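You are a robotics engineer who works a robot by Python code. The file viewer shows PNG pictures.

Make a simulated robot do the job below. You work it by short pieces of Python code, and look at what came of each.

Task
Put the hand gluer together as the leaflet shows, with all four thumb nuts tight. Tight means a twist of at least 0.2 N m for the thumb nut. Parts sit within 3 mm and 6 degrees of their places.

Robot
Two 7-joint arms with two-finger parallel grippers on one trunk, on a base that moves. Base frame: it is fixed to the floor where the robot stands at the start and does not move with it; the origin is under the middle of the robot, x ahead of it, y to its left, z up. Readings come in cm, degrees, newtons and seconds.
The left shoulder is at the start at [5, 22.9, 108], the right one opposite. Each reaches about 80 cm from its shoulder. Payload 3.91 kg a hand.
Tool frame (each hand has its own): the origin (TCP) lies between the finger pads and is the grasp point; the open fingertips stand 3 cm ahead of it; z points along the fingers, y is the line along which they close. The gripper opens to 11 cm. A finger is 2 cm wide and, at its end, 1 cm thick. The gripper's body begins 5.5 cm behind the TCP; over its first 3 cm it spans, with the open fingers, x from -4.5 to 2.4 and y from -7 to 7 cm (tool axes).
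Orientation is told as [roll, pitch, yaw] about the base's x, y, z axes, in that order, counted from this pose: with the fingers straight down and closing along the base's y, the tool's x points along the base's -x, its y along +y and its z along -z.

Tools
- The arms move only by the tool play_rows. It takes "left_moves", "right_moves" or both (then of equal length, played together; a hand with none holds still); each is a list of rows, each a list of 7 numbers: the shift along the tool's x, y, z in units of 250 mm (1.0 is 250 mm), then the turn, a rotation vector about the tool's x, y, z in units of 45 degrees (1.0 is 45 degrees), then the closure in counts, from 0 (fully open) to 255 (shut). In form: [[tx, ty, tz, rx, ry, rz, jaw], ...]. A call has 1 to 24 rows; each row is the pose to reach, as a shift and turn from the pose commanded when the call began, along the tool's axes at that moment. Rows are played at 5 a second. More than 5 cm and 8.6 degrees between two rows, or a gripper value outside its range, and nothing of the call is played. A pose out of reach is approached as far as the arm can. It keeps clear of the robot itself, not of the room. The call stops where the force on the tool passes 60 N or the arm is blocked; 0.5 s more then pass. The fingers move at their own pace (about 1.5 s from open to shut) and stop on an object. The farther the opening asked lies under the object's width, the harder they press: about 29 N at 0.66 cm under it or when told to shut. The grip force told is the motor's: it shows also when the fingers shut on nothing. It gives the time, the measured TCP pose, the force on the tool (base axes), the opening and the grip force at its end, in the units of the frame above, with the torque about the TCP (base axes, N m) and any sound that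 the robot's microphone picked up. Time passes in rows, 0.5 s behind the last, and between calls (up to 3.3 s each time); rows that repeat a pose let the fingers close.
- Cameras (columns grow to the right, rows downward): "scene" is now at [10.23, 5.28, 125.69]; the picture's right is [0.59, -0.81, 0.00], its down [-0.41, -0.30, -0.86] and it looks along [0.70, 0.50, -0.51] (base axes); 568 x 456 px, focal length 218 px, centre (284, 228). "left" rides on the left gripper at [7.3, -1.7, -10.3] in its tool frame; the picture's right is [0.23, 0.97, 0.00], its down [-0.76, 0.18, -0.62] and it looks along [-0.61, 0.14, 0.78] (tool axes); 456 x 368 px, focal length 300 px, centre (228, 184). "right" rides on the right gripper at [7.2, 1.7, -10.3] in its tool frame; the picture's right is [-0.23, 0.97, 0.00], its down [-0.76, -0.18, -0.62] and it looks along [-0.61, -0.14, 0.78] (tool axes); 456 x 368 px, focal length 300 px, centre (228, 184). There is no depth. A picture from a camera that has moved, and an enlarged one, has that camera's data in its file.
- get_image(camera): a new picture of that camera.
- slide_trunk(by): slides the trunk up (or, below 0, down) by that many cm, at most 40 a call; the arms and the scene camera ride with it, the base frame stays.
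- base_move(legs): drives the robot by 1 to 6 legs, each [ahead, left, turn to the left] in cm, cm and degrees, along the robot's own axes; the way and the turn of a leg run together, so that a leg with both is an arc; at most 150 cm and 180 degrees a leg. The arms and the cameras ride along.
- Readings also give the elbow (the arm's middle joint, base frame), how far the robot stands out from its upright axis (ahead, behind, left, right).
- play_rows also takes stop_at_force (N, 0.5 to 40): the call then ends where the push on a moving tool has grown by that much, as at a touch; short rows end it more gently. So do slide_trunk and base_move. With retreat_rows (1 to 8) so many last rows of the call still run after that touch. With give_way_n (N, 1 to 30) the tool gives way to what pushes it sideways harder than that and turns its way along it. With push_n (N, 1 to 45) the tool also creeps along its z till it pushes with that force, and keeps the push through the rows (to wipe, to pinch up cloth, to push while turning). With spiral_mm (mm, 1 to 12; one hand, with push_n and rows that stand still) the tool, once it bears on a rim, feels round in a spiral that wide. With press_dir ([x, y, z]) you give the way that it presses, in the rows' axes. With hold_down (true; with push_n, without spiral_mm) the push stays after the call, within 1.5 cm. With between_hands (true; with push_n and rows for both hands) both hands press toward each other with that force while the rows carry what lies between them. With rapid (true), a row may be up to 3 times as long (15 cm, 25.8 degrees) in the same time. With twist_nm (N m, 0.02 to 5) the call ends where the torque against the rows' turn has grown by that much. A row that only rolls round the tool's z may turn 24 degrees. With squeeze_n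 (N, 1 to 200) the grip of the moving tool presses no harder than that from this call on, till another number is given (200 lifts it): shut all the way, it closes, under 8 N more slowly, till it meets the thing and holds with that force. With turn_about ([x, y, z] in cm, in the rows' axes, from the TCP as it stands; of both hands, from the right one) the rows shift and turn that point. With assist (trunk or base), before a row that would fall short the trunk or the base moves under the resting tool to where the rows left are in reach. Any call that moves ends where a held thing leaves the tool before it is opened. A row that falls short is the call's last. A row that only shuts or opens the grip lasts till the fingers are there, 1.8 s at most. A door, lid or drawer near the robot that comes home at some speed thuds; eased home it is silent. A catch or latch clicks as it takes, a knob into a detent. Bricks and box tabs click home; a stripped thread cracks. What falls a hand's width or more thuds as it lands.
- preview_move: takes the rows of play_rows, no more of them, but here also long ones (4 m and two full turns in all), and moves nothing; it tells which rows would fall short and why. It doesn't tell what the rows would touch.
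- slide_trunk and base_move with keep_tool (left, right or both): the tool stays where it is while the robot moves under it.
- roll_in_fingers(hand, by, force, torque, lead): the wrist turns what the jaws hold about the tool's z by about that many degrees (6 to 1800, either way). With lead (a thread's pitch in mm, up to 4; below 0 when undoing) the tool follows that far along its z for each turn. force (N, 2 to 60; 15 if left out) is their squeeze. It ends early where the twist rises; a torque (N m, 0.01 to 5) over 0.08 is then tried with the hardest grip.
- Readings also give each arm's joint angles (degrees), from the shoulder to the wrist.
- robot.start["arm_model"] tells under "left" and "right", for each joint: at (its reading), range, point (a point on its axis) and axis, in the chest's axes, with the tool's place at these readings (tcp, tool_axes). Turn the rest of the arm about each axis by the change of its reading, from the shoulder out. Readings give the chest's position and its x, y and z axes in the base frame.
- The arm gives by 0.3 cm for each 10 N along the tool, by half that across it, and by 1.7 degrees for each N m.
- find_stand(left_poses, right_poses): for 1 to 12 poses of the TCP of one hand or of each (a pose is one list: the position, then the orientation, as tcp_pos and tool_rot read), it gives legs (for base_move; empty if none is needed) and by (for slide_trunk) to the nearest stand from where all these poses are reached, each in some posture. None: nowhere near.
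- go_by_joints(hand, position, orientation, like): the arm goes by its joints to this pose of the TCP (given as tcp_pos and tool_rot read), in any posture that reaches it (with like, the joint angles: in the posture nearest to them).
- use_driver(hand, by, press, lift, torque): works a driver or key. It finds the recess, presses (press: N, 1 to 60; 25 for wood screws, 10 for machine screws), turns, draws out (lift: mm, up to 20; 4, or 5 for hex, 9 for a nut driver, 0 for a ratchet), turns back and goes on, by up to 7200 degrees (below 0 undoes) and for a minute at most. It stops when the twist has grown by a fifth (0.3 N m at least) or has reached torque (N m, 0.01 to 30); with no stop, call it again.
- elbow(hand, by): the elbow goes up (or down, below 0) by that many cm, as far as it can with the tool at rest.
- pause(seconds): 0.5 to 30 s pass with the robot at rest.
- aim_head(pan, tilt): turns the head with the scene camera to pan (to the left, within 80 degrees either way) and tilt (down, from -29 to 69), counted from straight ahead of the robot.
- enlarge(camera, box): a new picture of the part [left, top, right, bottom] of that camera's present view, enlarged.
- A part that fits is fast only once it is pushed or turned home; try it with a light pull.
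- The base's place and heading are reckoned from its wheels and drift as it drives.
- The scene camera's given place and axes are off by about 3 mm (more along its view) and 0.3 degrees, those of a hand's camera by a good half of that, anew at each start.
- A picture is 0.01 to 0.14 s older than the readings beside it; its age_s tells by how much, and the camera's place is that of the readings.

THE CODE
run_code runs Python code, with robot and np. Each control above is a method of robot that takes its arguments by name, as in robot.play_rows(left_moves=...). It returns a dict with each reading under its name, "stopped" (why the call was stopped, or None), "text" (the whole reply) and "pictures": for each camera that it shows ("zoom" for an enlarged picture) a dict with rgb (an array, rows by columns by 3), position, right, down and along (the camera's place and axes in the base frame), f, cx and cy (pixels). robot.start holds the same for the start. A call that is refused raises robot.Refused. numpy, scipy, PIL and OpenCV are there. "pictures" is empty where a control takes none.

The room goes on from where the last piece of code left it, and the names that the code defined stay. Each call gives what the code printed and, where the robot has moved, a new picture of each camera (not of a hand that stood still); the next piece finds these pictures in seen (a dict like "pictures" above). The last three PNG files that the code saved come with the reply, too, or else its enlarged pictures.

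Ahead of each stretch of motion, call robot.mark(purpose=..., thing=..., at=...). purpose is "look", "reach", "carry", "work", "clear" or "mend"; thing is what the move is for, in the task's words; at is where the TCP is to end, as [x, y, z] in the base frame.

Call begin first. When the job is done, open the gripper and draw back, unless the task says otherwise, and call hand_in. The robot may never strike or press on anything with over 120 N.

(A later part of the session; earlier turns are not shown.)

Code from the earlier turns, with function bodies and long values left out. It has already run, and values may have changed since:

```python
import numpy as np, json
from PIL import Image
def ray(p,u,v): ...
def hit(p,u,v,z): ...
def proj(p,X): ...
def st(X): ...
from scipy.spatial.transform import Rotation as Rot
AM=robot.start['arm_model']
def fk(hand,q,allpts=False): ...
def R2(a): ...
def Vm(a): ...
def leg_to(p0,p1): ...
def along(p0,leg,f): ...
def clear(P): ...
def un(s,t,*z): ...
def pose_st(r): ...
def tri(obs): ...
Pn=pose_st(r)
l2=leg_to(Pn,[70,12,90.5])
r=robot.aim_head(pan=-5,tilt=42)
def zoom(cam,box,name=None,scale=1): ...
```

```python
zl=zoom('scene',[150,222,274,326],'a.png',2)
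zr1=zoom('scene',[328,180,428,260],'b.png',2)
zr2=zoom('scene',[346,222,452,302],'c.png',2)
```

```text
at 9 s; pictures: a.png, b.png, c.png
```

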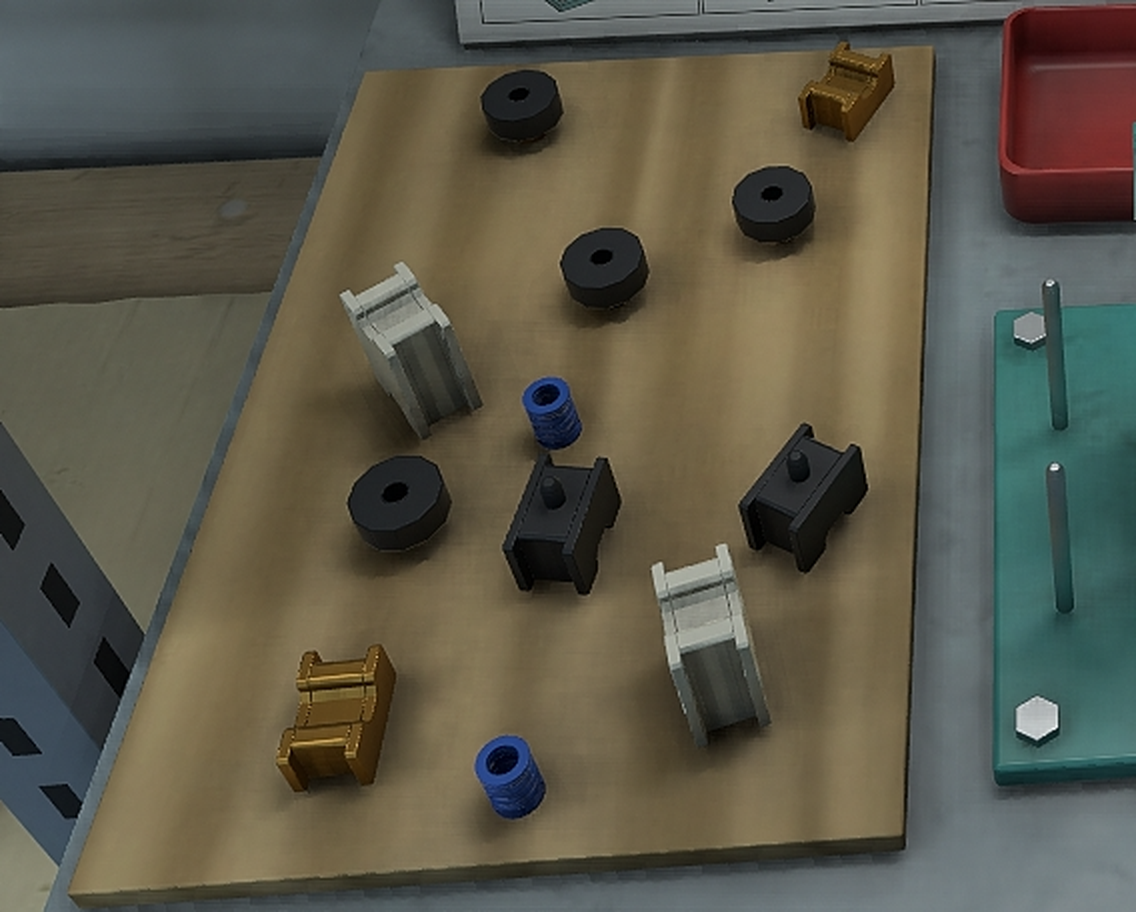

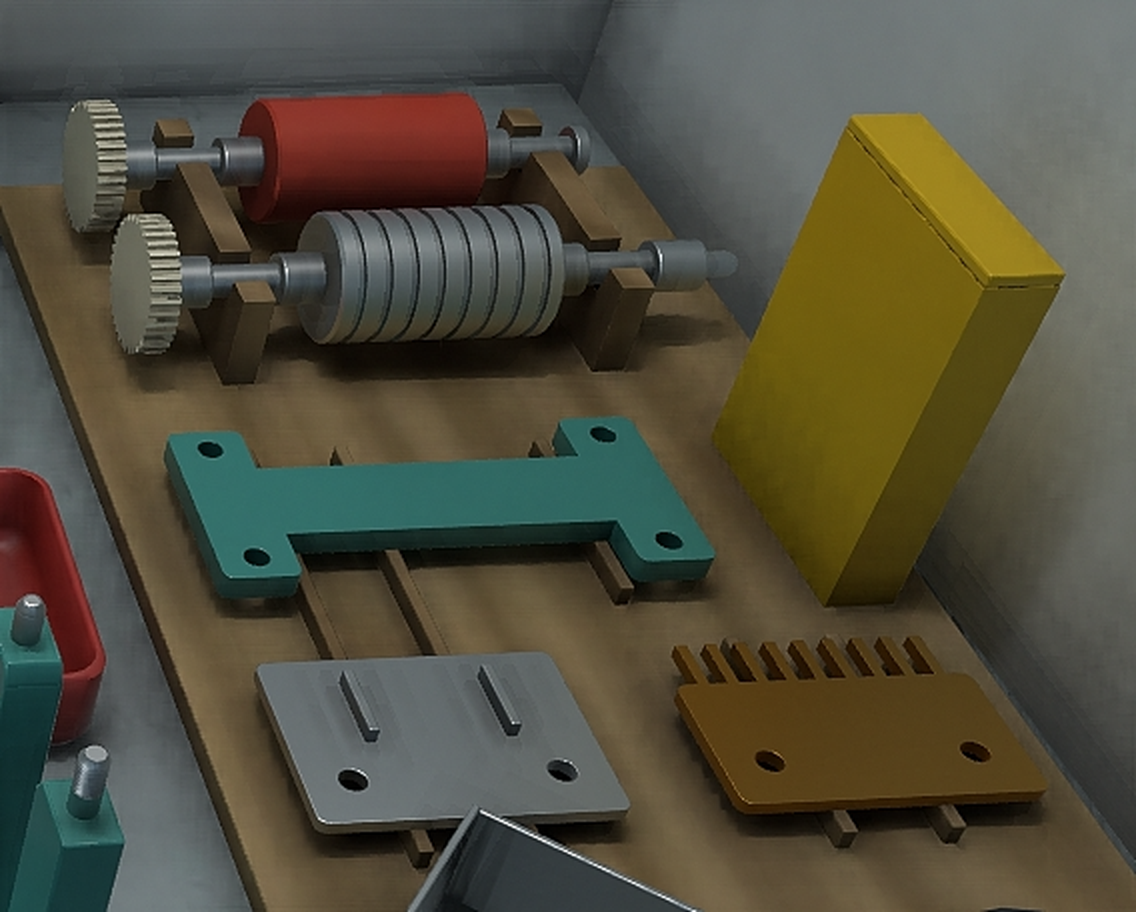

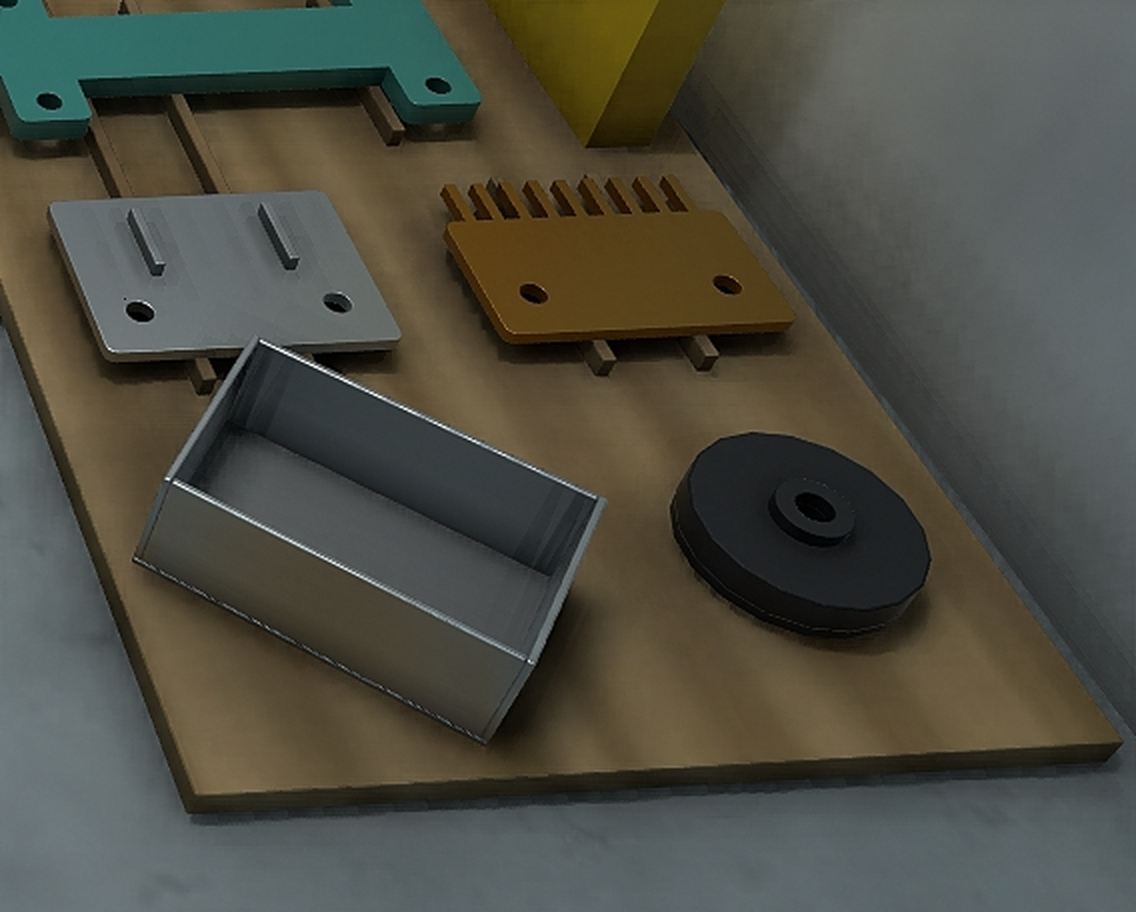

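```python
import cv2, pickle
from PIL import ImageDraw
SZ={'scene':(568,456),'left':(456,368),'right':(456,368)}
def mosaic(cam,box,k=6):
    W,H=SZ[cam]; tw,thh=int(np.ceil(W/k)),int(np.ceil(H/k))
    x0,y0,x1,y1=[int(b) for b in box]
    x0=max(0,x0);y0=max(0,y0);x1=min(W,x1);y1=min(H,y1)
    base=robot.get_image(camera=cam)['pictures'][cam]
    out=dict(base); out['f']=base['f']*k; out['cx']=(base['cx']-x0)*k; out['cy']=(base['cy']-y0)*k
    img=np.zeros(((y1-y0)*k,(x1-x0)*k,3),np.float32); wt=np.zeros(img.shape[:2],np.float32)
    nx=max(1,int(np.ceil((x1-x0-4)/(tw-4)))); ny=max(1,int(np.ceil((y1-y0-4)/(thh-4))))
    for a in (np.linspace(x0,x1-tw,nx) if nx>1 else [(x0+x1-tw)/2]):
        for b in (np.linspace(y0,y1-thh,ny) if ny>1 else [(y0+y1-thh)/2]):
            a=int(np.clip(round(a),0,W-tw)); b=int(np.clip(round(b),0,H-thh))
            z=robot.enlarge(camera=cam,box=[a,b,a+tw,b+thh])['pictures']['zoom']
            s=out['f']/z['f']
            M=np.array([[s,0,out['cx']-s*z['cx']+0.5*s-0.5],[0,s,out['cy']-s*z['cy']+0.5*s-0.5]])
            src=np.asarray(z['rgb']).astype(np.float32)
            hh,ww=src.shape[:2]
            w=np.minimum.outer(np.minimum(np.arange(hh),np.arange(hh)[::-1]),np.minimum(np.arange(ww),np.arange(ww)[::-1])).clip(0,12).astype(np.float32)+0.01
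            ww_=cv2.warpAffine(w,M,img.shape[1::-1],flags=cv2.INTER_LINEAR)
            img+=cv2.warpAffine(src,M,img.shape[1::-1],flags=cv2.INTER_CUBIC,borderMode=cv2.BORDER_REPLICATE)*ww_[...,None]; wt+=ww_
    out['rgb']=(img/np.maximum(wt,1e-6)[...,None]).clip(0,255).astype(np.uint8); out['cam']=cam
    return out
def crop(p,box,s=1.0):
    x0,y0,x1,y1=[int(round(b)) for b in box]
    im=Image.fromarray(np.asarray(p['rgb']).astype(np.uint8)).crop((x0,y0,x1,y1))
    W,H=int(round(im.width*s)),int(round(im.height*s))
    im=im.resize((W,H),Image.BICUBIC)
    o=dict(p); o['rgb']=np.array(im); o['f']=p['f']*s; o['cx']=(p['cx']-x0)*s; o['cy']=(p['cy']-y0)*s
    return o
def save(p,name,gamma=1.0):
    a=np.asarray(p['rgb']).astype(np.float32)
    if gamma!=1: a=255*(a/255)**gamma
    Image.fromarray(a.astype(np.uint8)).save(name)
MS=mosaic('scene',[146,180,470,330])
MR=mosaic('right',[0,0,380,245],4)
ML=mosaic('left',[0,0,170,200],4)
save(MS,'a.png'); save(MR,'b.png'); save(ML,'c.png')
print(MS['rgb'].shape,MR['rgb'].shape,{k:v for k,v in MR.items() if k!='rgb'})
```

```text
(900, 1944, 3) (980, 1520, 3) {'position': array([ 71.67,  35.63, 126.81]), 'right': array([-9.221e-01,  3.871e-01,  7.000e-04]), 'down': array([0.3031, 0.7209, 0.6233]), 'along': array([ 0.2408,  0.5749, -0.782 ]), 'f': 1201.2, 'cx': 912.0, 'cy': 736.0, 'age_s': 0.019, 'cam': 'right'}
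at 9 s; pictures: a.png, b.png, c.png
```

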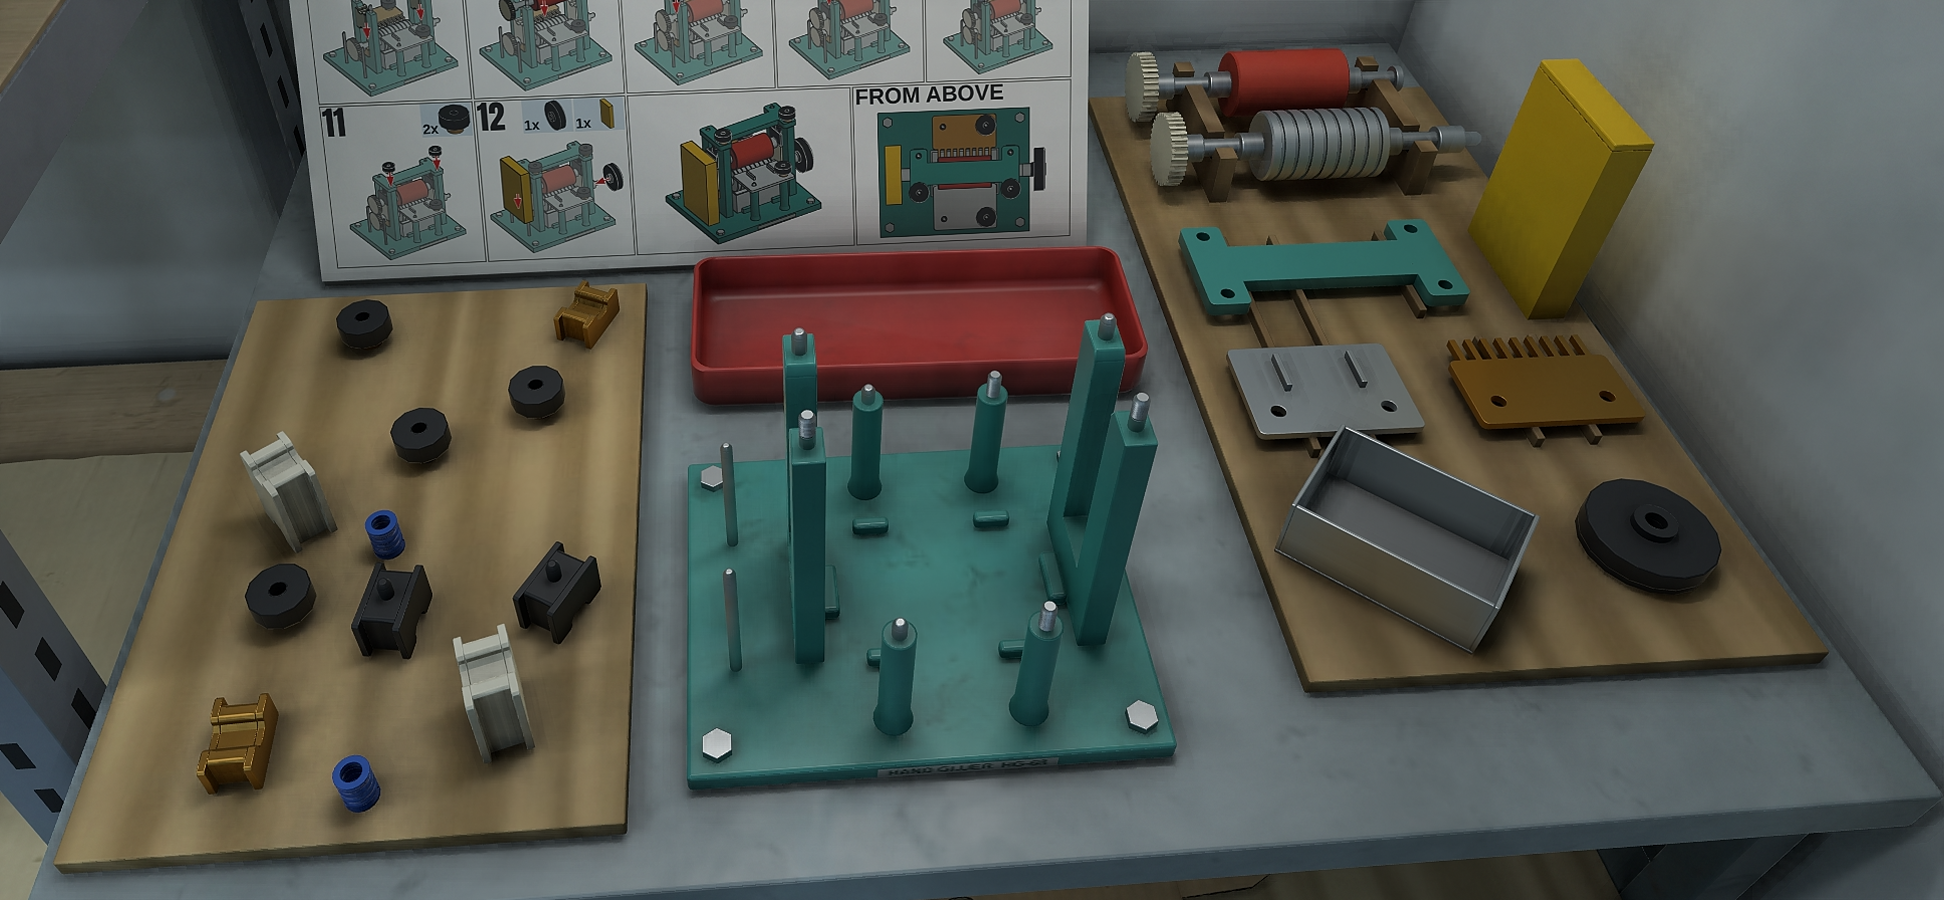

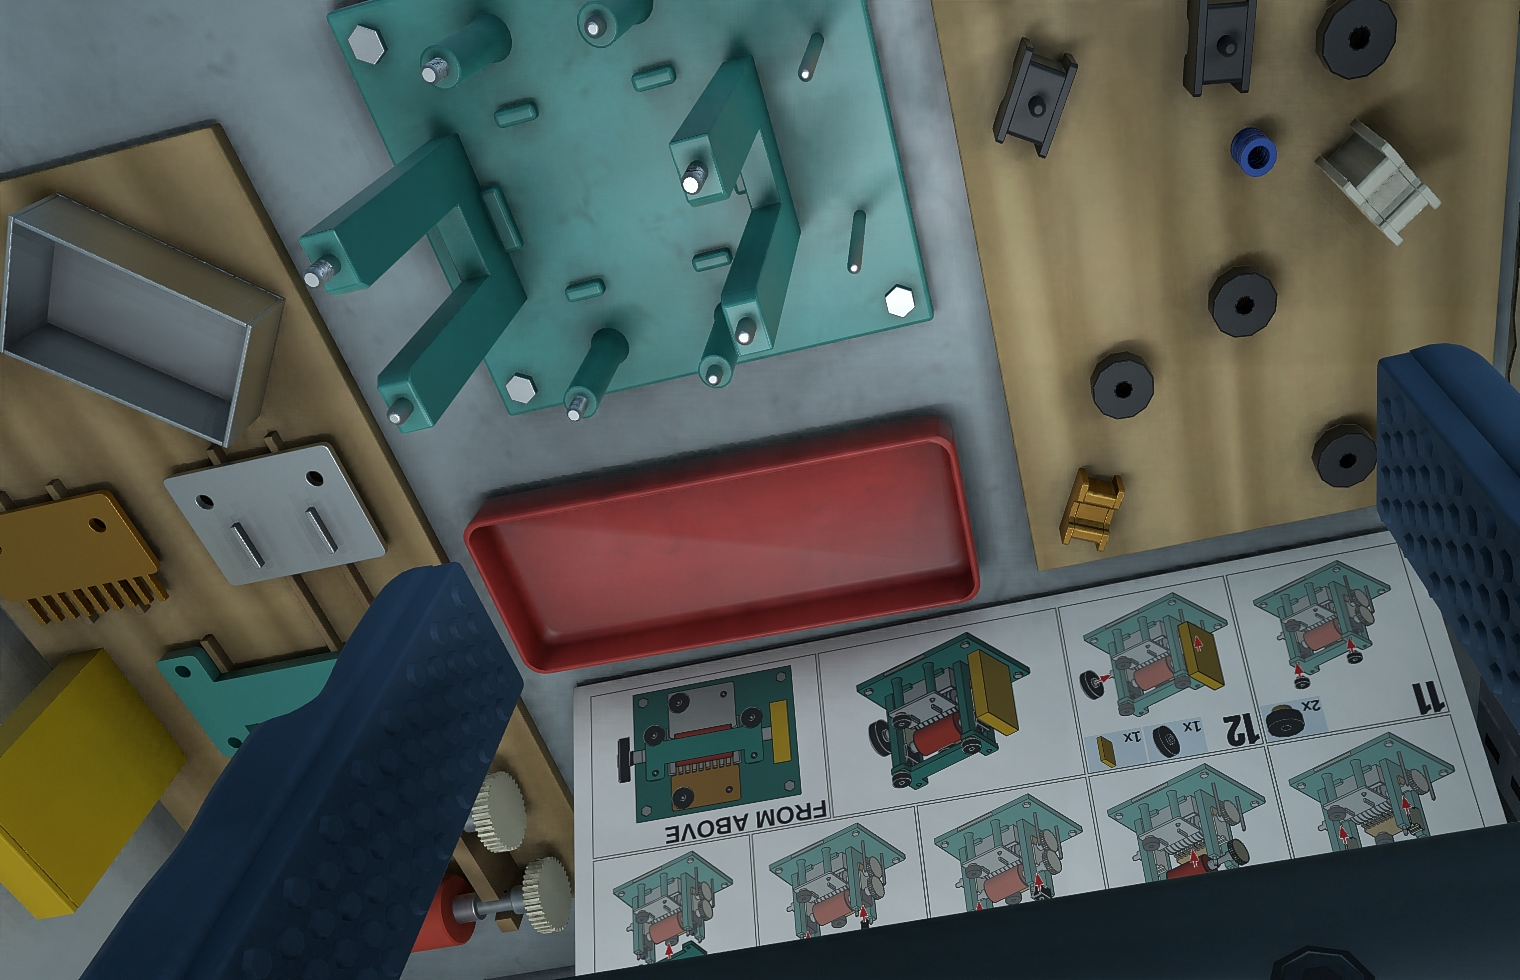

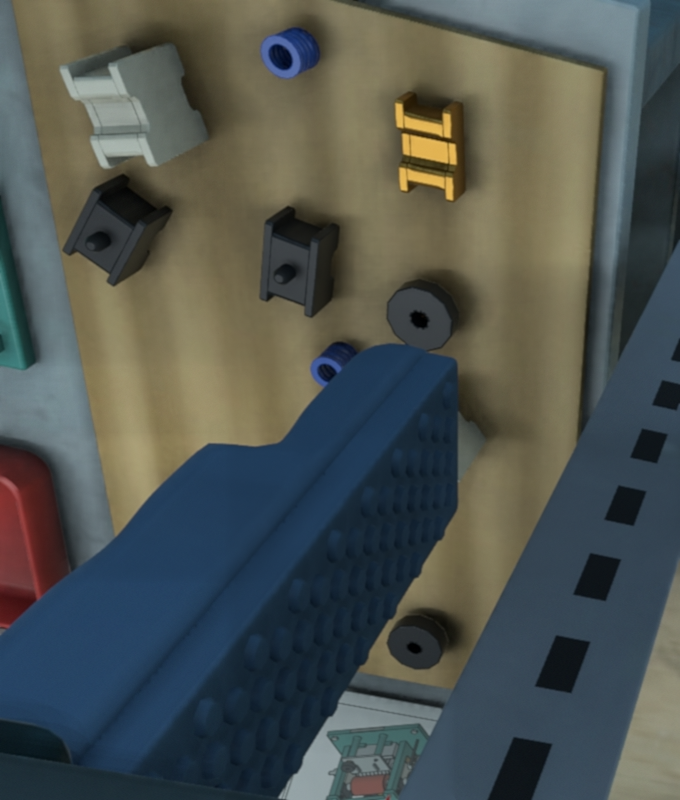

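```python
F={'fFL':((807.5,415),(691,184)),'fFR':((1142,398),(312,279)),'fBL':((799,331),(744,337)),'fBR':((1108.5,317),(394,417)),
'tL':((900,623),(594,28)),'tR':((1049.5,606),(429,74)),'cL':((868,387),(712.5,379)),'cR':((994.5,375),(573,414)),
'gF':((729.5,571),(805,74)),'gB':((726.5,445),(854,269)),'boltFR':((1141.5,714),(365.5,46)),'boltBL':((712,477),(900,301)),
'plateBL':((688,465),(933,319)),
'nutA':((535.5,384),(1123.5,389.5)),'nutB':((419,428),(1245,305)),'nutC':((361.5,316.5),(1347.5,460.5)),'nutD':((278,588),(1359,38)),
'spr1':((382,521),(1256,156)),'lbBR':((646,284),(1037,570)),'tabH1':((1278,411),(314.5,478.5)),'tabH2':((1389,406),(205,501.5)),'combH1':((1499,401),(97,524.5)),
'brH':((1445,284.5),(182.5,671.5)),'trBL':((1346,429),(226,445)),'trFL':((1295,506),(250,324)),'trFR':((1496,609),(11,216))}
T={}
for n,(a,b) in F.items():
    X,e=tri([(MS,*a),(MR,*b)]); T[n]=X; print(n,st(X).round(2),e)
```

```text
fFL [73.12 53.82 90.78] [array([ 0.9, -0.3]), array([ 0.9, -0.6])]
fFR [84.85 53.68 90.64] [array([ 2.6, -1.5]), array([ 3. , -1.9])]
fBL [73.17 58.46 90.31] [array([ 0.5, -0.2]), array([ 0.5, -0.3])]
fBR [84.92 58.32 90.15] [array([ 2. , -1.2]), array([ 2.3, -1.5])]
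tL [76.13 50.24 83.3 ] [array([ 1.9, -0.8]), array([ 1.9, -1.3])]
tR [81.58 50.15 83.76] [array([ 2.7, -1.3]), array([ 2.8, -1.8])]
cL [76.33 61.92 83.4 ] [array([ 1.1, -0.5]), array([ 1.1, -0.7])]
cR [81.81 61.87 83.68] [array([ 1.8, -0.9]), array([ 1.9, -1.3])]
gF [70.06 53.03 83.37] [array([ 1.2, -0.4]), array([ 1.2, -0.8])]
gB [70.17 59.34 83.27] [array([ 0.8, -0.2]), array([ 0.7, -0.5])]
boltFR [85.9  49.32 77.09] [array([ 3.9, -2. ]), array([ 4. , -2.5])]
boltBL [69.36 62.76 77.25] [array([ 1.4, -0.5]), array([ 1.3, -0.8])]
plateBL [68.24 63.95 76.83] [array([ 1.2, -0.4]), array([ 1.2, -0.7])]
nutA [61.13 68.04 78.72] [array([-0.,  0.]), array([-0.1,  0. ])]
nutB [55.99 65.66 78.78] [array([-0.1,  0. ]), array([-0.2,  0. ])]
nutC [52.17 73.38 78.94] [array([0., 0.]), array([-0.1,  0. ])]
nutD [51.52 57.15 78.95] [array([ 0.7, -0.1]), array([ 0.7, -0.4])]
spr1 [55.27 60.12 79.1 ] [array([ 0.6, -0.1]), array([ 0.6, -0.3])]
lbBR [66.15 76.89 76.81] [array([ 0.2, -0. ]), array([ 0.1, -0.1])]
tabH1 [96.67 64.16 77.44] [array([ 2.7, -1.7]), array([ 2.8, -1.9])]
tabH2 [102.18  64.06  77.34] [array([ 2.6, -1.7]), array([ 2.8, -1.9])]
combH1 [107.72  63.94  77.29] [array([ 3.1, -2.1]), array([ 3.4, -2.2])]
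brH [108.62  72.04  77.6 ] [array([ 2.7, -2. ]), array([ 3. , -2.2])]
trBL [98.41 61.28 79.15] [array([ 2.4, -1.5]), array([ 2.6, -1.7])]
trFL [94.22 56.83 79.63] [array([ 2.2, -1.2]), array([ 2.3, -1.5])]
trFR [100.46  51.11  79.61] [array([ 4.7, -2.8]), array([ 5.2, -2.9])]
at 9 s; pictures: none, as the robot has not moved
```

```python
save(crop(MS,[1550,460,1750,610],5.5),'a.png',0.6)
save(crop(MS,[1100,30,1520,220],3),'b.png',0.8)
z=zoom('right',[148,160,212,212]); 
im=Image.fromarray(np.asarray(z['rgb']).astype(np.uint8)).rotate(180).resize((1368,1104),Image.LANCZOS); im.save('c.png')
```

```text
at 9 s; pictures: a.png, b.png, c.png
```

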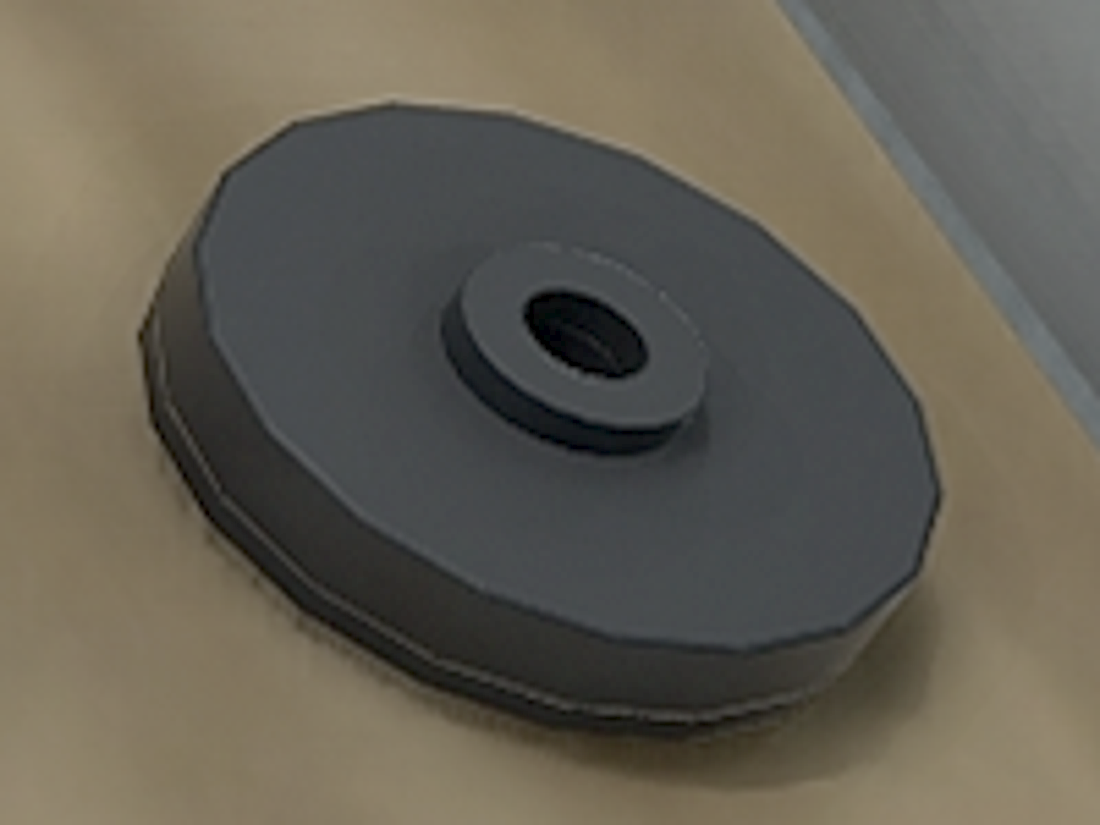

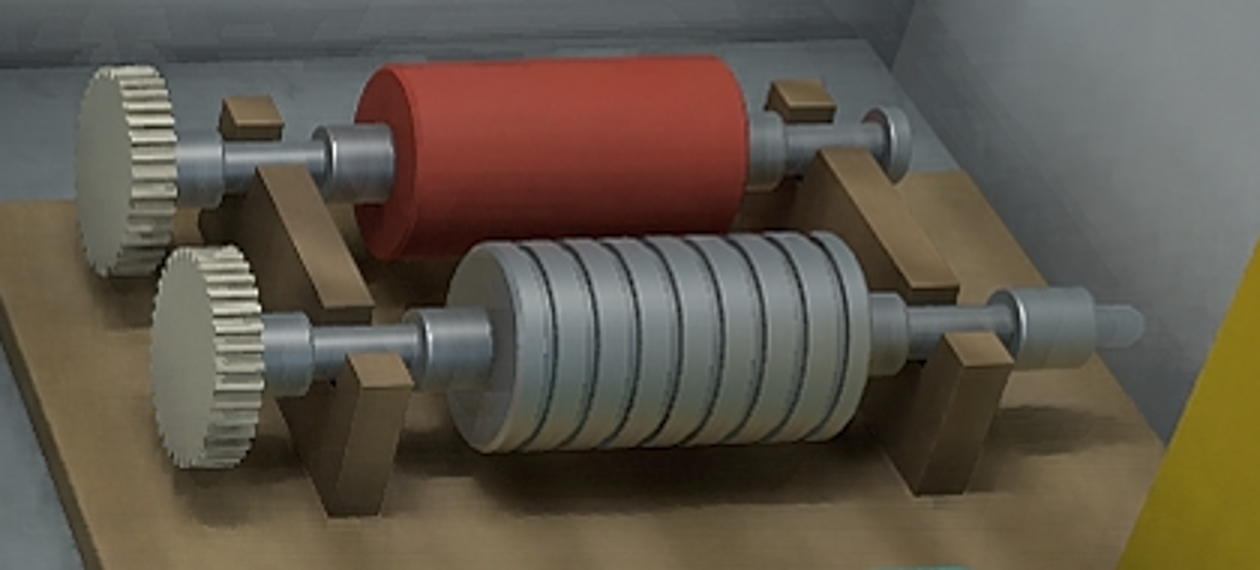

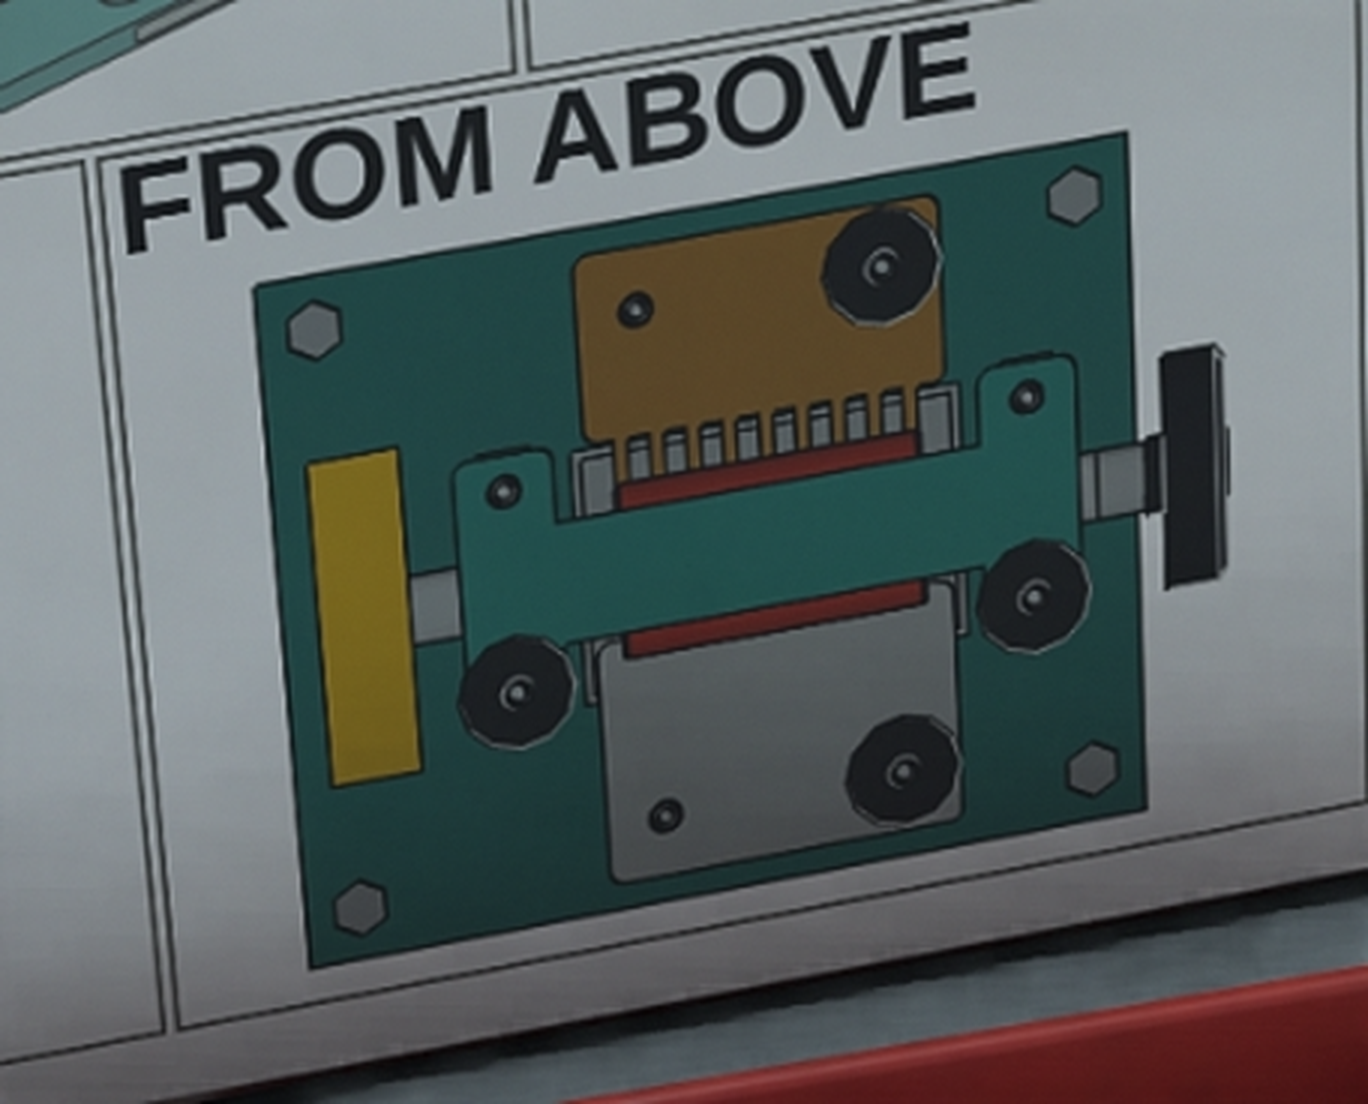

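```python
pv=robot.preview_move(right_moves=[[0,0,0.4,0,0,0,0],[-0.4,-0.8,0.8,0,0,0,0]])
print(pv)
ZB=76.55
for n,(u,v,z) in dict(gearG=(1163,150,80),gearR=(1136,88,80),tipG=(1481,138,80),tipR=(1402,75,80),rollG=(1322,144,80),rollR=(1285,82,80),cradleFL=(1210,202,ZB),cradleFR=(1405,195,ZB),
   yFL=(1534,316,ZB),yFR=(1566,315,ZB),yBL=(1469,230,ZB),wheel=(1655,521,78.2),boardFR=(1827,653,ZB),boardFL=(1304,683,ZB),boardBL=(1088,98,ZB),benchBR=(1393,44,75.9),benchFR=(1942,797,75.9),
   brass1=(238,738,77.8),spr2=(353,769,79),white1=(487,660,81),white2=(272,460,81),black1=(386,583,79.5),black2=(553,566,79.5),brass2=(587,310,77.8)).items():
    print(n,st(hit(MS,u,v,z)).round(1))
print(robot.start['text'][:200])
```

```text
{'stopped': None, 'text': 'every row is in reach', 'every row is in reach': '', 'pictures': {}}
gearG [95.6 81.9 80. ]
gearR [95.8 88.3 80. ]
tipG [114.1  81.3  80. ]
tipR [112.4  88.1  80. ]
rollG [104.8  81.6  80. ]
rollR [105.   88.1  80. ]
cradleFL [98.8 81.2 76.6]
cradleFR [110.4  80.8  76.6]
yFL [112.8  70.1  76.6]
yFR [114.5  70.1  76.6]
yBL [112.7  77.3  76.6]
wheel [110.2  55.5  78.2]
boardFR [114.8  49.5  76.6]
boardFL [92.8 50.3 76.6]
boardBL [94.3 92.5 76.6]
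benchBR [117.3  98.   75.9]
benchFR [115.7  43.6  75.9]
brass1 [50.9 51.2 77.8]
spr2 [55.9 48.8 79. ]
white1 [60.8 51.6 81. ]
white2 [50.7 62.3 81. ]
black1 [56.  56.6 79.5]
black2 [62.7 56.8 79.5]
brass2 [63.2 74.  77.8]
time: 0.0
left_tcp_pos: [31.17, 35.85, 115.81]
left_tool_rot: [0.0, -0.1, 0.1]
left_force: [-0.8, -0.3, -0.7]
left_moment: [-0.01, 0.01, 0.01]
left_width: 11.0
left_grip_force: 0.1
left_joint angles:
at 9 s; pictures: scene
```

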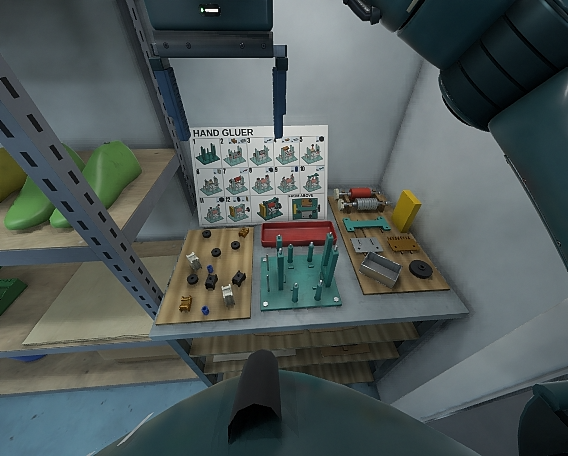

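```python
def Rz(a): return Rot.from_euler('z',a,degrees=True).as_matrix()
def Rx(a): return Rot.from_euler('x',a,degrees=True).as_matrix()
def Ry(a): return Rot.from_euler('y',a,degrees=True).as_matrix()
D0=np.diag([-1.,1,-1])
def rpy2R(rpy): return Rot.from_euler('xyz',rpy,degrees=True).as_matrix()@D0
def R2rpy(R): return Rot.from_matrix(R@D0).as_euler('xyz',degrees=True)
def ik_all(hand,P,R,n=72):
    # P,R in chest axes ; returns list of (swivel,q,elbow,wrist)
    sg=1 if hand=='left' else -1
    S=np.array([5,22.9*sg,0.]); W=P-19*R[:,2]; d=np.linalg.norm(W-S)
    L1=np.hypot(31,2);L2=np.hypot(30,2)
    if d>L1+L2-0.3: return []
    u=(W-S)/d; a=(L1**2-L2**2+d*d)/(2*d); h=np.sqrt(L1*L1-a*a)
    up=np.array([0,0,1.])-u*u[2]; up/=np.linalg.norm(up); sd=np.cross(u,up)*(-sg)   # outward
    out=[]
    m=AM[hand]; lim=np.array(m['range'])
    ax0=AX0[hand]
    for sw in np.arange(-180,180,360/n):
        E=S+a*u+h*(np.cos(np.radians(sw))*up+np.sin(np.radians(sw))*sd)
        # elbow angle
        e0=np.array([2,0,-31.]); w0=np.array([-2,0,-30.])
        q4=np.degrees(np.arccos(np.clip((d*d-L1*L1-L2*L2)/(2*L1*L2),-1,1)))+np.degrees(np.arctan2(2,31)+np.arctan2(2,30))
        R4=Rot.from_rotvec(ax0[3]*np.radians(q4)).as_matrix()
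        w=e0+R4@w0
        def fr(a,b):
            x=a/np.linalg.norm(a); z=np.cross(a,b); z/=np.linalg.norm(z); return np.c_[x,np.cross(z,x),z]
        R3=fr(E-S,W-S)@fr(e0,w).T
        q123=Rot.from_matrix(R3).as_euler('YXZ',degrees=True)
        for qq in (q123,np.array([q123[0]+180,180-q123[1],q123[2]+180])):
            qa=np.array([qq[0]*ax0[0][1],qq[1]*ax0[1][0],qq[2]*ax0[2][2]]); qa=(qa+180)%360-180
            Rw=(R3@R4).T@R@D0.T
            e=Rot.from_matrix(Rw).as_euler('ZYZ',degrees=True)
            for ee in (e,np.array([e[0]+180,-e[1],e[2]+180])):
                qb=np.array([ee[0]*ax0[4][2],ee[1]*ax0[5][1],ee[2]*ax0[6][2]]); qb=(qb+180)%360-180
                q=np.r_[qa,q4,qb]
                if np.all(q>=lim[:,0]-0.5) and np.all(q<=lim[:,1]+0.5): out.append((sw,q,E,W))
    return out
AX0={}
for h in ('left','right'):
    m=AM[h]; R=np.eye(3); L=[]
    for i in range(7):
        a=np.array(m['axis'][i]); a/=np.linalg.norm(a); L.append(np.round(R@a)); R=R@Rot.from_rotvec(a*np.radians(-m['at'][i])).as_matrix()
    AX0[h]=L; print(h,L)
for h in ('left','right'):
    P,R=fk(h,AM[h]['at'])
    for s in ik_all(h,P,R,24): print(h,s[0],s[1].round(0),np.abs(fk(h,s[1])[0]-P).max().round(2))
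```

```text
left [array([ 0., -1.,  0.]), array([1., 0., 0.]), array([-0.,  0.,  1.]), array([ 0., -1.,  0.]), array([-0.,  0.,  1.]), array([ 0., -1.,  0.]), array([-0., -0.,  1.])]
right [array([ 0., -1.,  0.]), array([-1.,  0., -0.]), array([ 0., -0., -1.]), array([-0., -1.,  0.]), array([-0., -0., -1.]), array([-0., -1., -0.]), array([ 0.,  0., -1.])]
left -30.0 [ 170.  -21.  132.  107. -158.  -83.  -50.] 0.01
left -30.0 [170. -21. 132. 107.  22.  83. 130.] 0.01
left 60.0 [ 11. 136.  10. 107. 140. -95.  19.] 0.01
left 60.0 [  11.  136.   10.  107.  -40.   95. -161.] 0.01
left 75.0 [   6.  125.   24.  107.  133. -104.   28.] 0.0
left 75.0 [   6.  125.   24.  107.  -47.  104. -152.] 0.01
left 90.0 [  -8.  115.   44.  107.  127. -113.   36.] 0.0
left 90.0 [  -8.  115.   44.  107.  -53.  113. -144.] 0.01
right 0.0 [ 159.  -14. -147.   68.    0.   87. -144.] 0.0
right 15.0 [ 154.   -8. -135.   68.  -13.   88. -136.] 0.0
right 30.0 [ 147.   -3. -123.   68.  155.  -90.   52.] 0.01
right 30.0 [ 147.   -3. -123.   68.  -25.   90. -128.] 0.0
right 45.0 [ 140.    1. -111.   68.  143.  -95.   60.] 0.01
right 45.0 [ 140.    1. -111.   68.  -37.   95. -120.] 0.01
right 60.0 [ 132.    3.  -98.   68.  131. -101.   66.] 0.01
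right 60.0 [ 132.    3.  -98.   68.  -49.  101. -114.] 0.01
right 75.0 [ 124.    3.  -85.   68.  120. -108.   71.] 0.01
right 75.0 [ 124.    3.  -85.   68.  -60.  108. -109.] 0.01
right 90.0 [ 116.    2.  -72.   68.  109. -115.   75.] 0.01
right 90.0 [ 116.    2.  -72.   68.  -71.  115. -105.] 0.01
at 9 s; pictures: none, as the robot has not moved
```

```python
def toolR(yaw,lean_fwd=0,lean_left=0):
    # bench axes; fingers lean forward (+t) by lean_fwd, hand leans to the left by lean_left
    return Rx(lean_fwd)@Ry(-lean_left)@Rz(yaw)@D0
def room_clear(pts):
    c=99
    for P,rad in pts:
        s,t,z=P
        d=min(118-s if t>34.1 else 99, np.hypot(max(104.9-s,0),max(t-34.1,0,29.6-t)), np.hypot(max(107-s,0),max(t-30,0)), 98-t)-rad
        c=min(c,d)
    return c
def evalpose(stand,zc,P,R,hand='right'):
    Rc=Rz(stand[2]); o=np.array([stand[0],stand[1],zc])
    sol=ik_all(hand,Rc.T@(np.array(P)-o),Rc.T@R,36)
    res={}
    for sw,q,E,W in sol:
        S=Rc@np.array([5,-22.9 if hand=='right' else 22.9,0])+o; Eb=Rc@E+o; Wb=Rc@W+o
        pts=[(S+(Eb-S)*f,6) for f in np.linspace(0,1,6)]+[(Eb+(Wb-Eb)*f,5) for f in np.linspace(0,1,6)]
        if q[5]>0: res[sw]=(room_clear(pts),q)
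    return res
KP={'brass1':([50.9,51.2,80],toolR(80)),'brass2':([63.2,74,80],toolR(65)),'nutC':([52.2,73.4,80.5],toolR(110)),
'frameL':([73.1,56,95],toolR(90)),'frameR':([84.9,56,95],toolR(90)),'frameRlow':([84.9,56,85],toolR(90)),'studT':([81.6,50.2,87],toolR(90)),
'trough':([99.5,56,81],toolR(138)),'troughP':([79,56,82],toolR(180)),'troughP0':([79,56,82],toolR(0)),
'rollG':([104.8,81.6,82.5],toolR(0)),'rollR':([105,88,82.5],toolR(0)),'bridge':([102.7,74.5,80],toolR(0)),
'comb':([110.4,66,80],toolR(90,0,0)),'guard':([113.6,74,88],toolR(0,0,20)),'wheel':([108.5,55.5,79],toolR(0,0,45))}
for stand in ([70,16,90],[66,16,100],[66,16,106],[62,16,100]):
    print(stand)
    for n,(P,R) in KP.items():
        res=evalpose(stand,108,P,R)
        if not res: print('   ',n,'--'); continue
        sw=sorted(res); ok=[s for s in sw if res[s][0]>2]
        print('   ',n,(sw[0],sw[-1]),'clear:',(ok[0],ok[-1]) if ok else None,'q4',res[sw[0]][1][3].round(0),'q7',[res[s][1][6].round(0) for s in (sw[0],sw[-1])])
```

```text
frameL (np.float64(20.0), np.float64(110.0)) clear: (np.float64(20.0), np.float64(110.0)) q4 104.0 q7 [np.float64(-129.0), np.float64(-97.0)]
    frameR (np.float64(40.0), np.float64(110.0)) clear: None q4 114.0 q7 [np.float64(-126.0), np.float64(-107.0)]
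    frameRlow (np.float64(40.0), np.float64(120.0)) clear: None q4 115.0 q7 [np.float64(-116.0), np.float64(-114.0)]
    studT (np.float64(30.0), np.float64(120.0)) clear: (np.float64(30.0), np.float64(30.0)) q4 126.0 q7 [np.float64(-109.0), np.float64(-99.0)]
    trough (np.float64(120.0), np.float64(130.0)) clear: None q4 114.0 q7 [np.float64(172.0), np.float64(167.0)]
    troughP (np.float64(40.0), np.float64(130.0)) clear: (np.float64(40.0), np.float64(40.0)) q4 110.0 q7 [np.float64(163.0), np.float64(156.0)]
    troughP0 (np.float64(40.0), np.float64(130.0)) clear: (np.float64(40.0), np.float64(40.0)) q4 110.0 q7 [np.float64(-17.0), np.float64(-24.0)]
    rollG --
    rollR --
    bridge (np.float64(-160.0), np.float64(160.0)) clear: (np.float64(-160.0), np.float64(-40.0)) q4 59.0 q7 [np.float64(-111.0), np.float64(-90.0)]
    comb (np.float64(-150.0), np.float64(130.0)) clear: (np.float64(-150.0), np.float64(-30.0)) q4 81.0 q7 [np.float64(138.0), np.float64(-170.0)]
    guard (np.float64(-180.0), np.float64(140.0)) clear: (np.float64(-180.0), np.float64(-30.0)) q4 60.0 q7 [np.float64(-114.0), np.float64(-92.0)]
    wheel (np.float64(-180.0), np.float64(90.0)) clear: (np.float64(-180.0), np.float64(-150.0)) q4 111.0 q7 [np.float64(-116.0), np.float64(-37.0)]
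[66, 16, 100]
    brass1 (np.float64(30.0), np.float64(140.0)) clear: (np.float64(30.0), np.float64(140.0)) q4 90.0 q7 [np.float64(-83.0), np.float64(-85.0)]
    brass2 (np.float64(-160.0), np.float64(160.0)) clear: (np.float64(-160.0), np.float64(160.0)) q4 57.0 q7 [np.float64(-138.0), np.float64(-119.0)]
    nutC (np.float64(40.0), np.float64(160.0)) clear: (np.float64(40.0), np.float64(160.0)) q4 21.0 q7 [np.float64(-157.0), np.float64(-160.0)]
    frameL (np.float64(40.0), np.float64(110.0)) clear: (np.float64(40.0), np.float64(110.0)) q4 118.0 q7 [np.float64(-112.0), np.float64(-93.0)]
    frameR (np.float64(40.0), np.float64(110.0)) clear: None q4 125.0 q7 [np.float64(-129.0), np.float64(-109.0)]
    frameRlow (np.float64(40.0), np.float64(120.0)) clear: (np.float64(40.0), np.float64(40.0)) q4 126.0 q7 [np.float64(-115.0), np.float64(-117.0)]
    studT (np.float64(40.0), np.float64(110.0)) clear: (np.float64(40.0), np.float64(40.0)) q4 137.0 q7 [np.float64(-101.0), np.float64(-98.0)]
    trough (np.float64(-70.0), np.float64(120.0)) clear: (np.float64(-70.0), np.float64(-30.0)) q4 119.0 q7 [np.float64(47.0), np.float64(164.0)]
    troughP (np.float64(50.0), np.float64(120.0)) clear: (np.float64(50.0), np.float64(70.0)) q4 122.0 q7 [np.float64(170.0), np.float64(160.0)]
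    troughP0 (np.float64(50.0), np.float64(120.0)) clear: (np.float64(50.0), np.float64(70.0)) q4 122.0 q7 [np.float64(-10.0), np.float64(-20.0)]
    rollG (np.float64(-160.0), np.float64(160.0)) clear: (np.float64(-160.0), np.float64(160.0)) q4 33.0 q7 [np.float64(-113.0), np.float64(-101.0)]
    rollR --
    bridge (np.float64(-160.0), np.float64(160.0)) clear: (np.float64(-160.0), np.float64(160.0)) q4 69.0 q7 [np.float64(-119.0), np.float64(-95.0)]
    comb (np.float64(-140.0), np.float64(120.0)) clear: (np.float64(-140.0), np.float64(10.0)) q4 85.0 q7 [np.float64(123.0), np.float64(-172.0)]
    guard (np.float64(-180.0), np.float64(140.0)) clear: (np.float64(-180.0), np.float64(30.0)) q4 68.0 q7 [np.float64(-121.0), np.float64(-97.0)]
    wheel (np.float64(-180.0), np.float64(170.0)) clear: (np.float64(-180.0), np.float64(170.0)) q4 117.0 q7 [np.float64(-123.0), np.float64(-117.0)]
[66, 16, 106]
    brass1 (np.float64(20.0), np.float64(140.0)) clear: (np.float64(20.0), np.float64(140.0)) q4 95.0 q7 [np.float64(-87.0), np.float64(-82.0)]
    brass2 (np.float64(-160.0), np.float64(160.0)) clear: (np.float64(-160.0), np.float64(160.0)) q4 67.0 q7 [np.float64(-140.0), np.float64(-117.0)]
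    nutC (np.float64(40.0), np.float64(160.0)) clear: (np.float64(40.0), np.float64(160.0)) q4 42.0 q7 [np.float64(-148.0), np.float64(-156.0)]
    frameL (np.float64(50.0), np.float64(110.0)) clear: (np.float64(50.0), np.float64(110.0)) q4 123.0 q7 [np.float64(-104.0), np.float64(-90.0)]
    frameR (np.float64(40.0), np.float64(110.0)) clear: None q4 130.0 q7 [np.float64(-129.0), np.float64(-107.0)]
    frameRlow (np.float64(30.0), np.float64(120.0)) clear: (np.float64(30.0), np.float64(40.0)) q4 130.0 q7 [np.float64(-118.0), np.float64(-116.0)]
    studT (np.float64(40.0), np.float64(110.0)) clear: (np.float64(40.0), np.float64(50.0)) q4 142.0 q7 [np.float64(-98.0), np.float64(-97.0)]
    trough (np.float64(-120.0), np.float64(120.0)) clear: (np.float64(-120.0), np.float64(20.0)) q4 123.0 q7 [np.float64(53.0), np.float64(163.0)]
    troughP (np.float64(40.0), np.float64(120.0)) clear: (np.float64(40.0), np.float64(120.0)) q4 127.0 q7 [np.float64(172.0), np.float64(162.0)]
    troughP0 (np.float64(40.0), np.float64(120.0)) clear: (np.float64(40.0), np.float64(120.0)) q4 127.0 q7 [np.float64(-8.0), np.float64(-18.0)]
    rollG (np.float64(-160.0), np.float64(160.0)) clear: (np.float64(-160.0), np.float64(160.0)) q4 46.0 q7 [np.float64(-116.0), np.float64(-100.0)]
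    rollR --
    bridge (np.float64(-150.0), np.float64(150.0)) clear: (np.float64(-150.0), np.float64(150.0)) q4 75.0 q7 [np.float64(-128.0), np.float64(-89.0)]
    comb (np.float64(-140.0), np.float64(110.0)) clear: (np.float64(-140.0), np.float64(10.0)) q4 89.0 q7 [np.float64(119.0), np.float64(-169.0)]
    guard (np.float64(-180.0), np.float64(140.0)) clear: (np.float64(-180.0), np.float64(30.0)) q4 74.0 q7 [np.float64(-124.0), np.float64(-97.0)]
    wheel (np.float64(-180.0), np.float64(170.0)) clear: (np.float64(-180.0), np.float64(170.0)) q4 121.0 q7 [np.float64(-126.0), np.float64(-119.0)]
[62, 16, 100]
    brass1 (np.float64(20.0), np.float64(130.0)) clear: (np.float64(20.0), np.float64(130.0)) q4 98.0 q7 [np.float64(-90.0), np.float64(-80.0)]
    brass2 (np.float64(-160.0), np.float64(160.0)) clear: (np.float64(-160.0), np.float64(160.0)) q4 64.0 q7 [np.float64(-144.0), np.float64(-121.0)]
    nutC (np.float64(40.0), np.float64(160.0)) clear: (np.float64(40.0), np.float64(160.0)) q4 42.0 q7 [np.float64(-152.0), np.float64(-160.0)]
    frameL (np.float64(50.0), np.float64(110.0)) clear: (np.float64(50.0), np.float64(110.0)) q4 121.0 q7 [np.float64(-111.0), np.float64(-97.0)]
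    frameR (np.float64(40.0), np.float64(110.0)) clear: None q4 125.0 q7 [np.float64(-136.0), np.float64(-116.0)]
    frameRlow (np.float64(30.0), np.float64(120.0)) clear: (np.float64(30.0), np.float64(40.0)) q4 126.0 q7 [np.float64(-128.0), np.float64(-124.0)]
    studT (np.float64(40.0), np.float64(110.0)) clear: (np.float64(40.0), np.float64(40.0)) q4 138.0 q7 [np.float64(-109.0), np.float64(-107.0)]
    trough (np.float64(-130.0), np.float64(130.0)) clear: (np.float64(-130.0), np.float64(20.0)) q4 116.0 q7 [np.float64(58.0), np.float64(152.0)]
    troughP (np.float64(40.0), np.float64(120.0)) clear: (np.float64(40.0), np.float64(80.0)) q4 124.0 q7 [np.float64(162.0), np.float64(154.0)]
    troughP0 (np.float64(40.0), np.float64(120.0)) clear: (np.float64(40.0), np.float64(80.0)) q4 124.0 q7 [np.float64(-18.0), np.float64(-26.0)]
    rollG --
    rollR --
    bridge (np.float64(-160.0), np.float64(160.0)) clear: (np.float64(-160.0), np.float64(160.0)) q4 64.0 q7 [np.float64(-122.0), np.float64(-100.0)]
    comb (np.float64(-150.0), np.float64(150.0)) clear: (np.float64(-150.0), np.float64(20.0)) q4 78.0 q7 [np.float64(126.0), np.float64(168.0)]
    guard (np.float64(-180.0), np.float64(140.0)) clear: (np.float64(-180.0), np.float64(140.0)) q4 62.0 q7 [np.float64(-123.0), np.float64(-102.0)]
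    wheel (np.float64(-180.0), np.float64(170.0)) clear: (np.float64(-180.0), np.float64(170.0)) q4 115.0 q7 [np.float64(-127.0), np.float64(-120.0)]
at 9 s; pictures: none, as the robot has not moved
```

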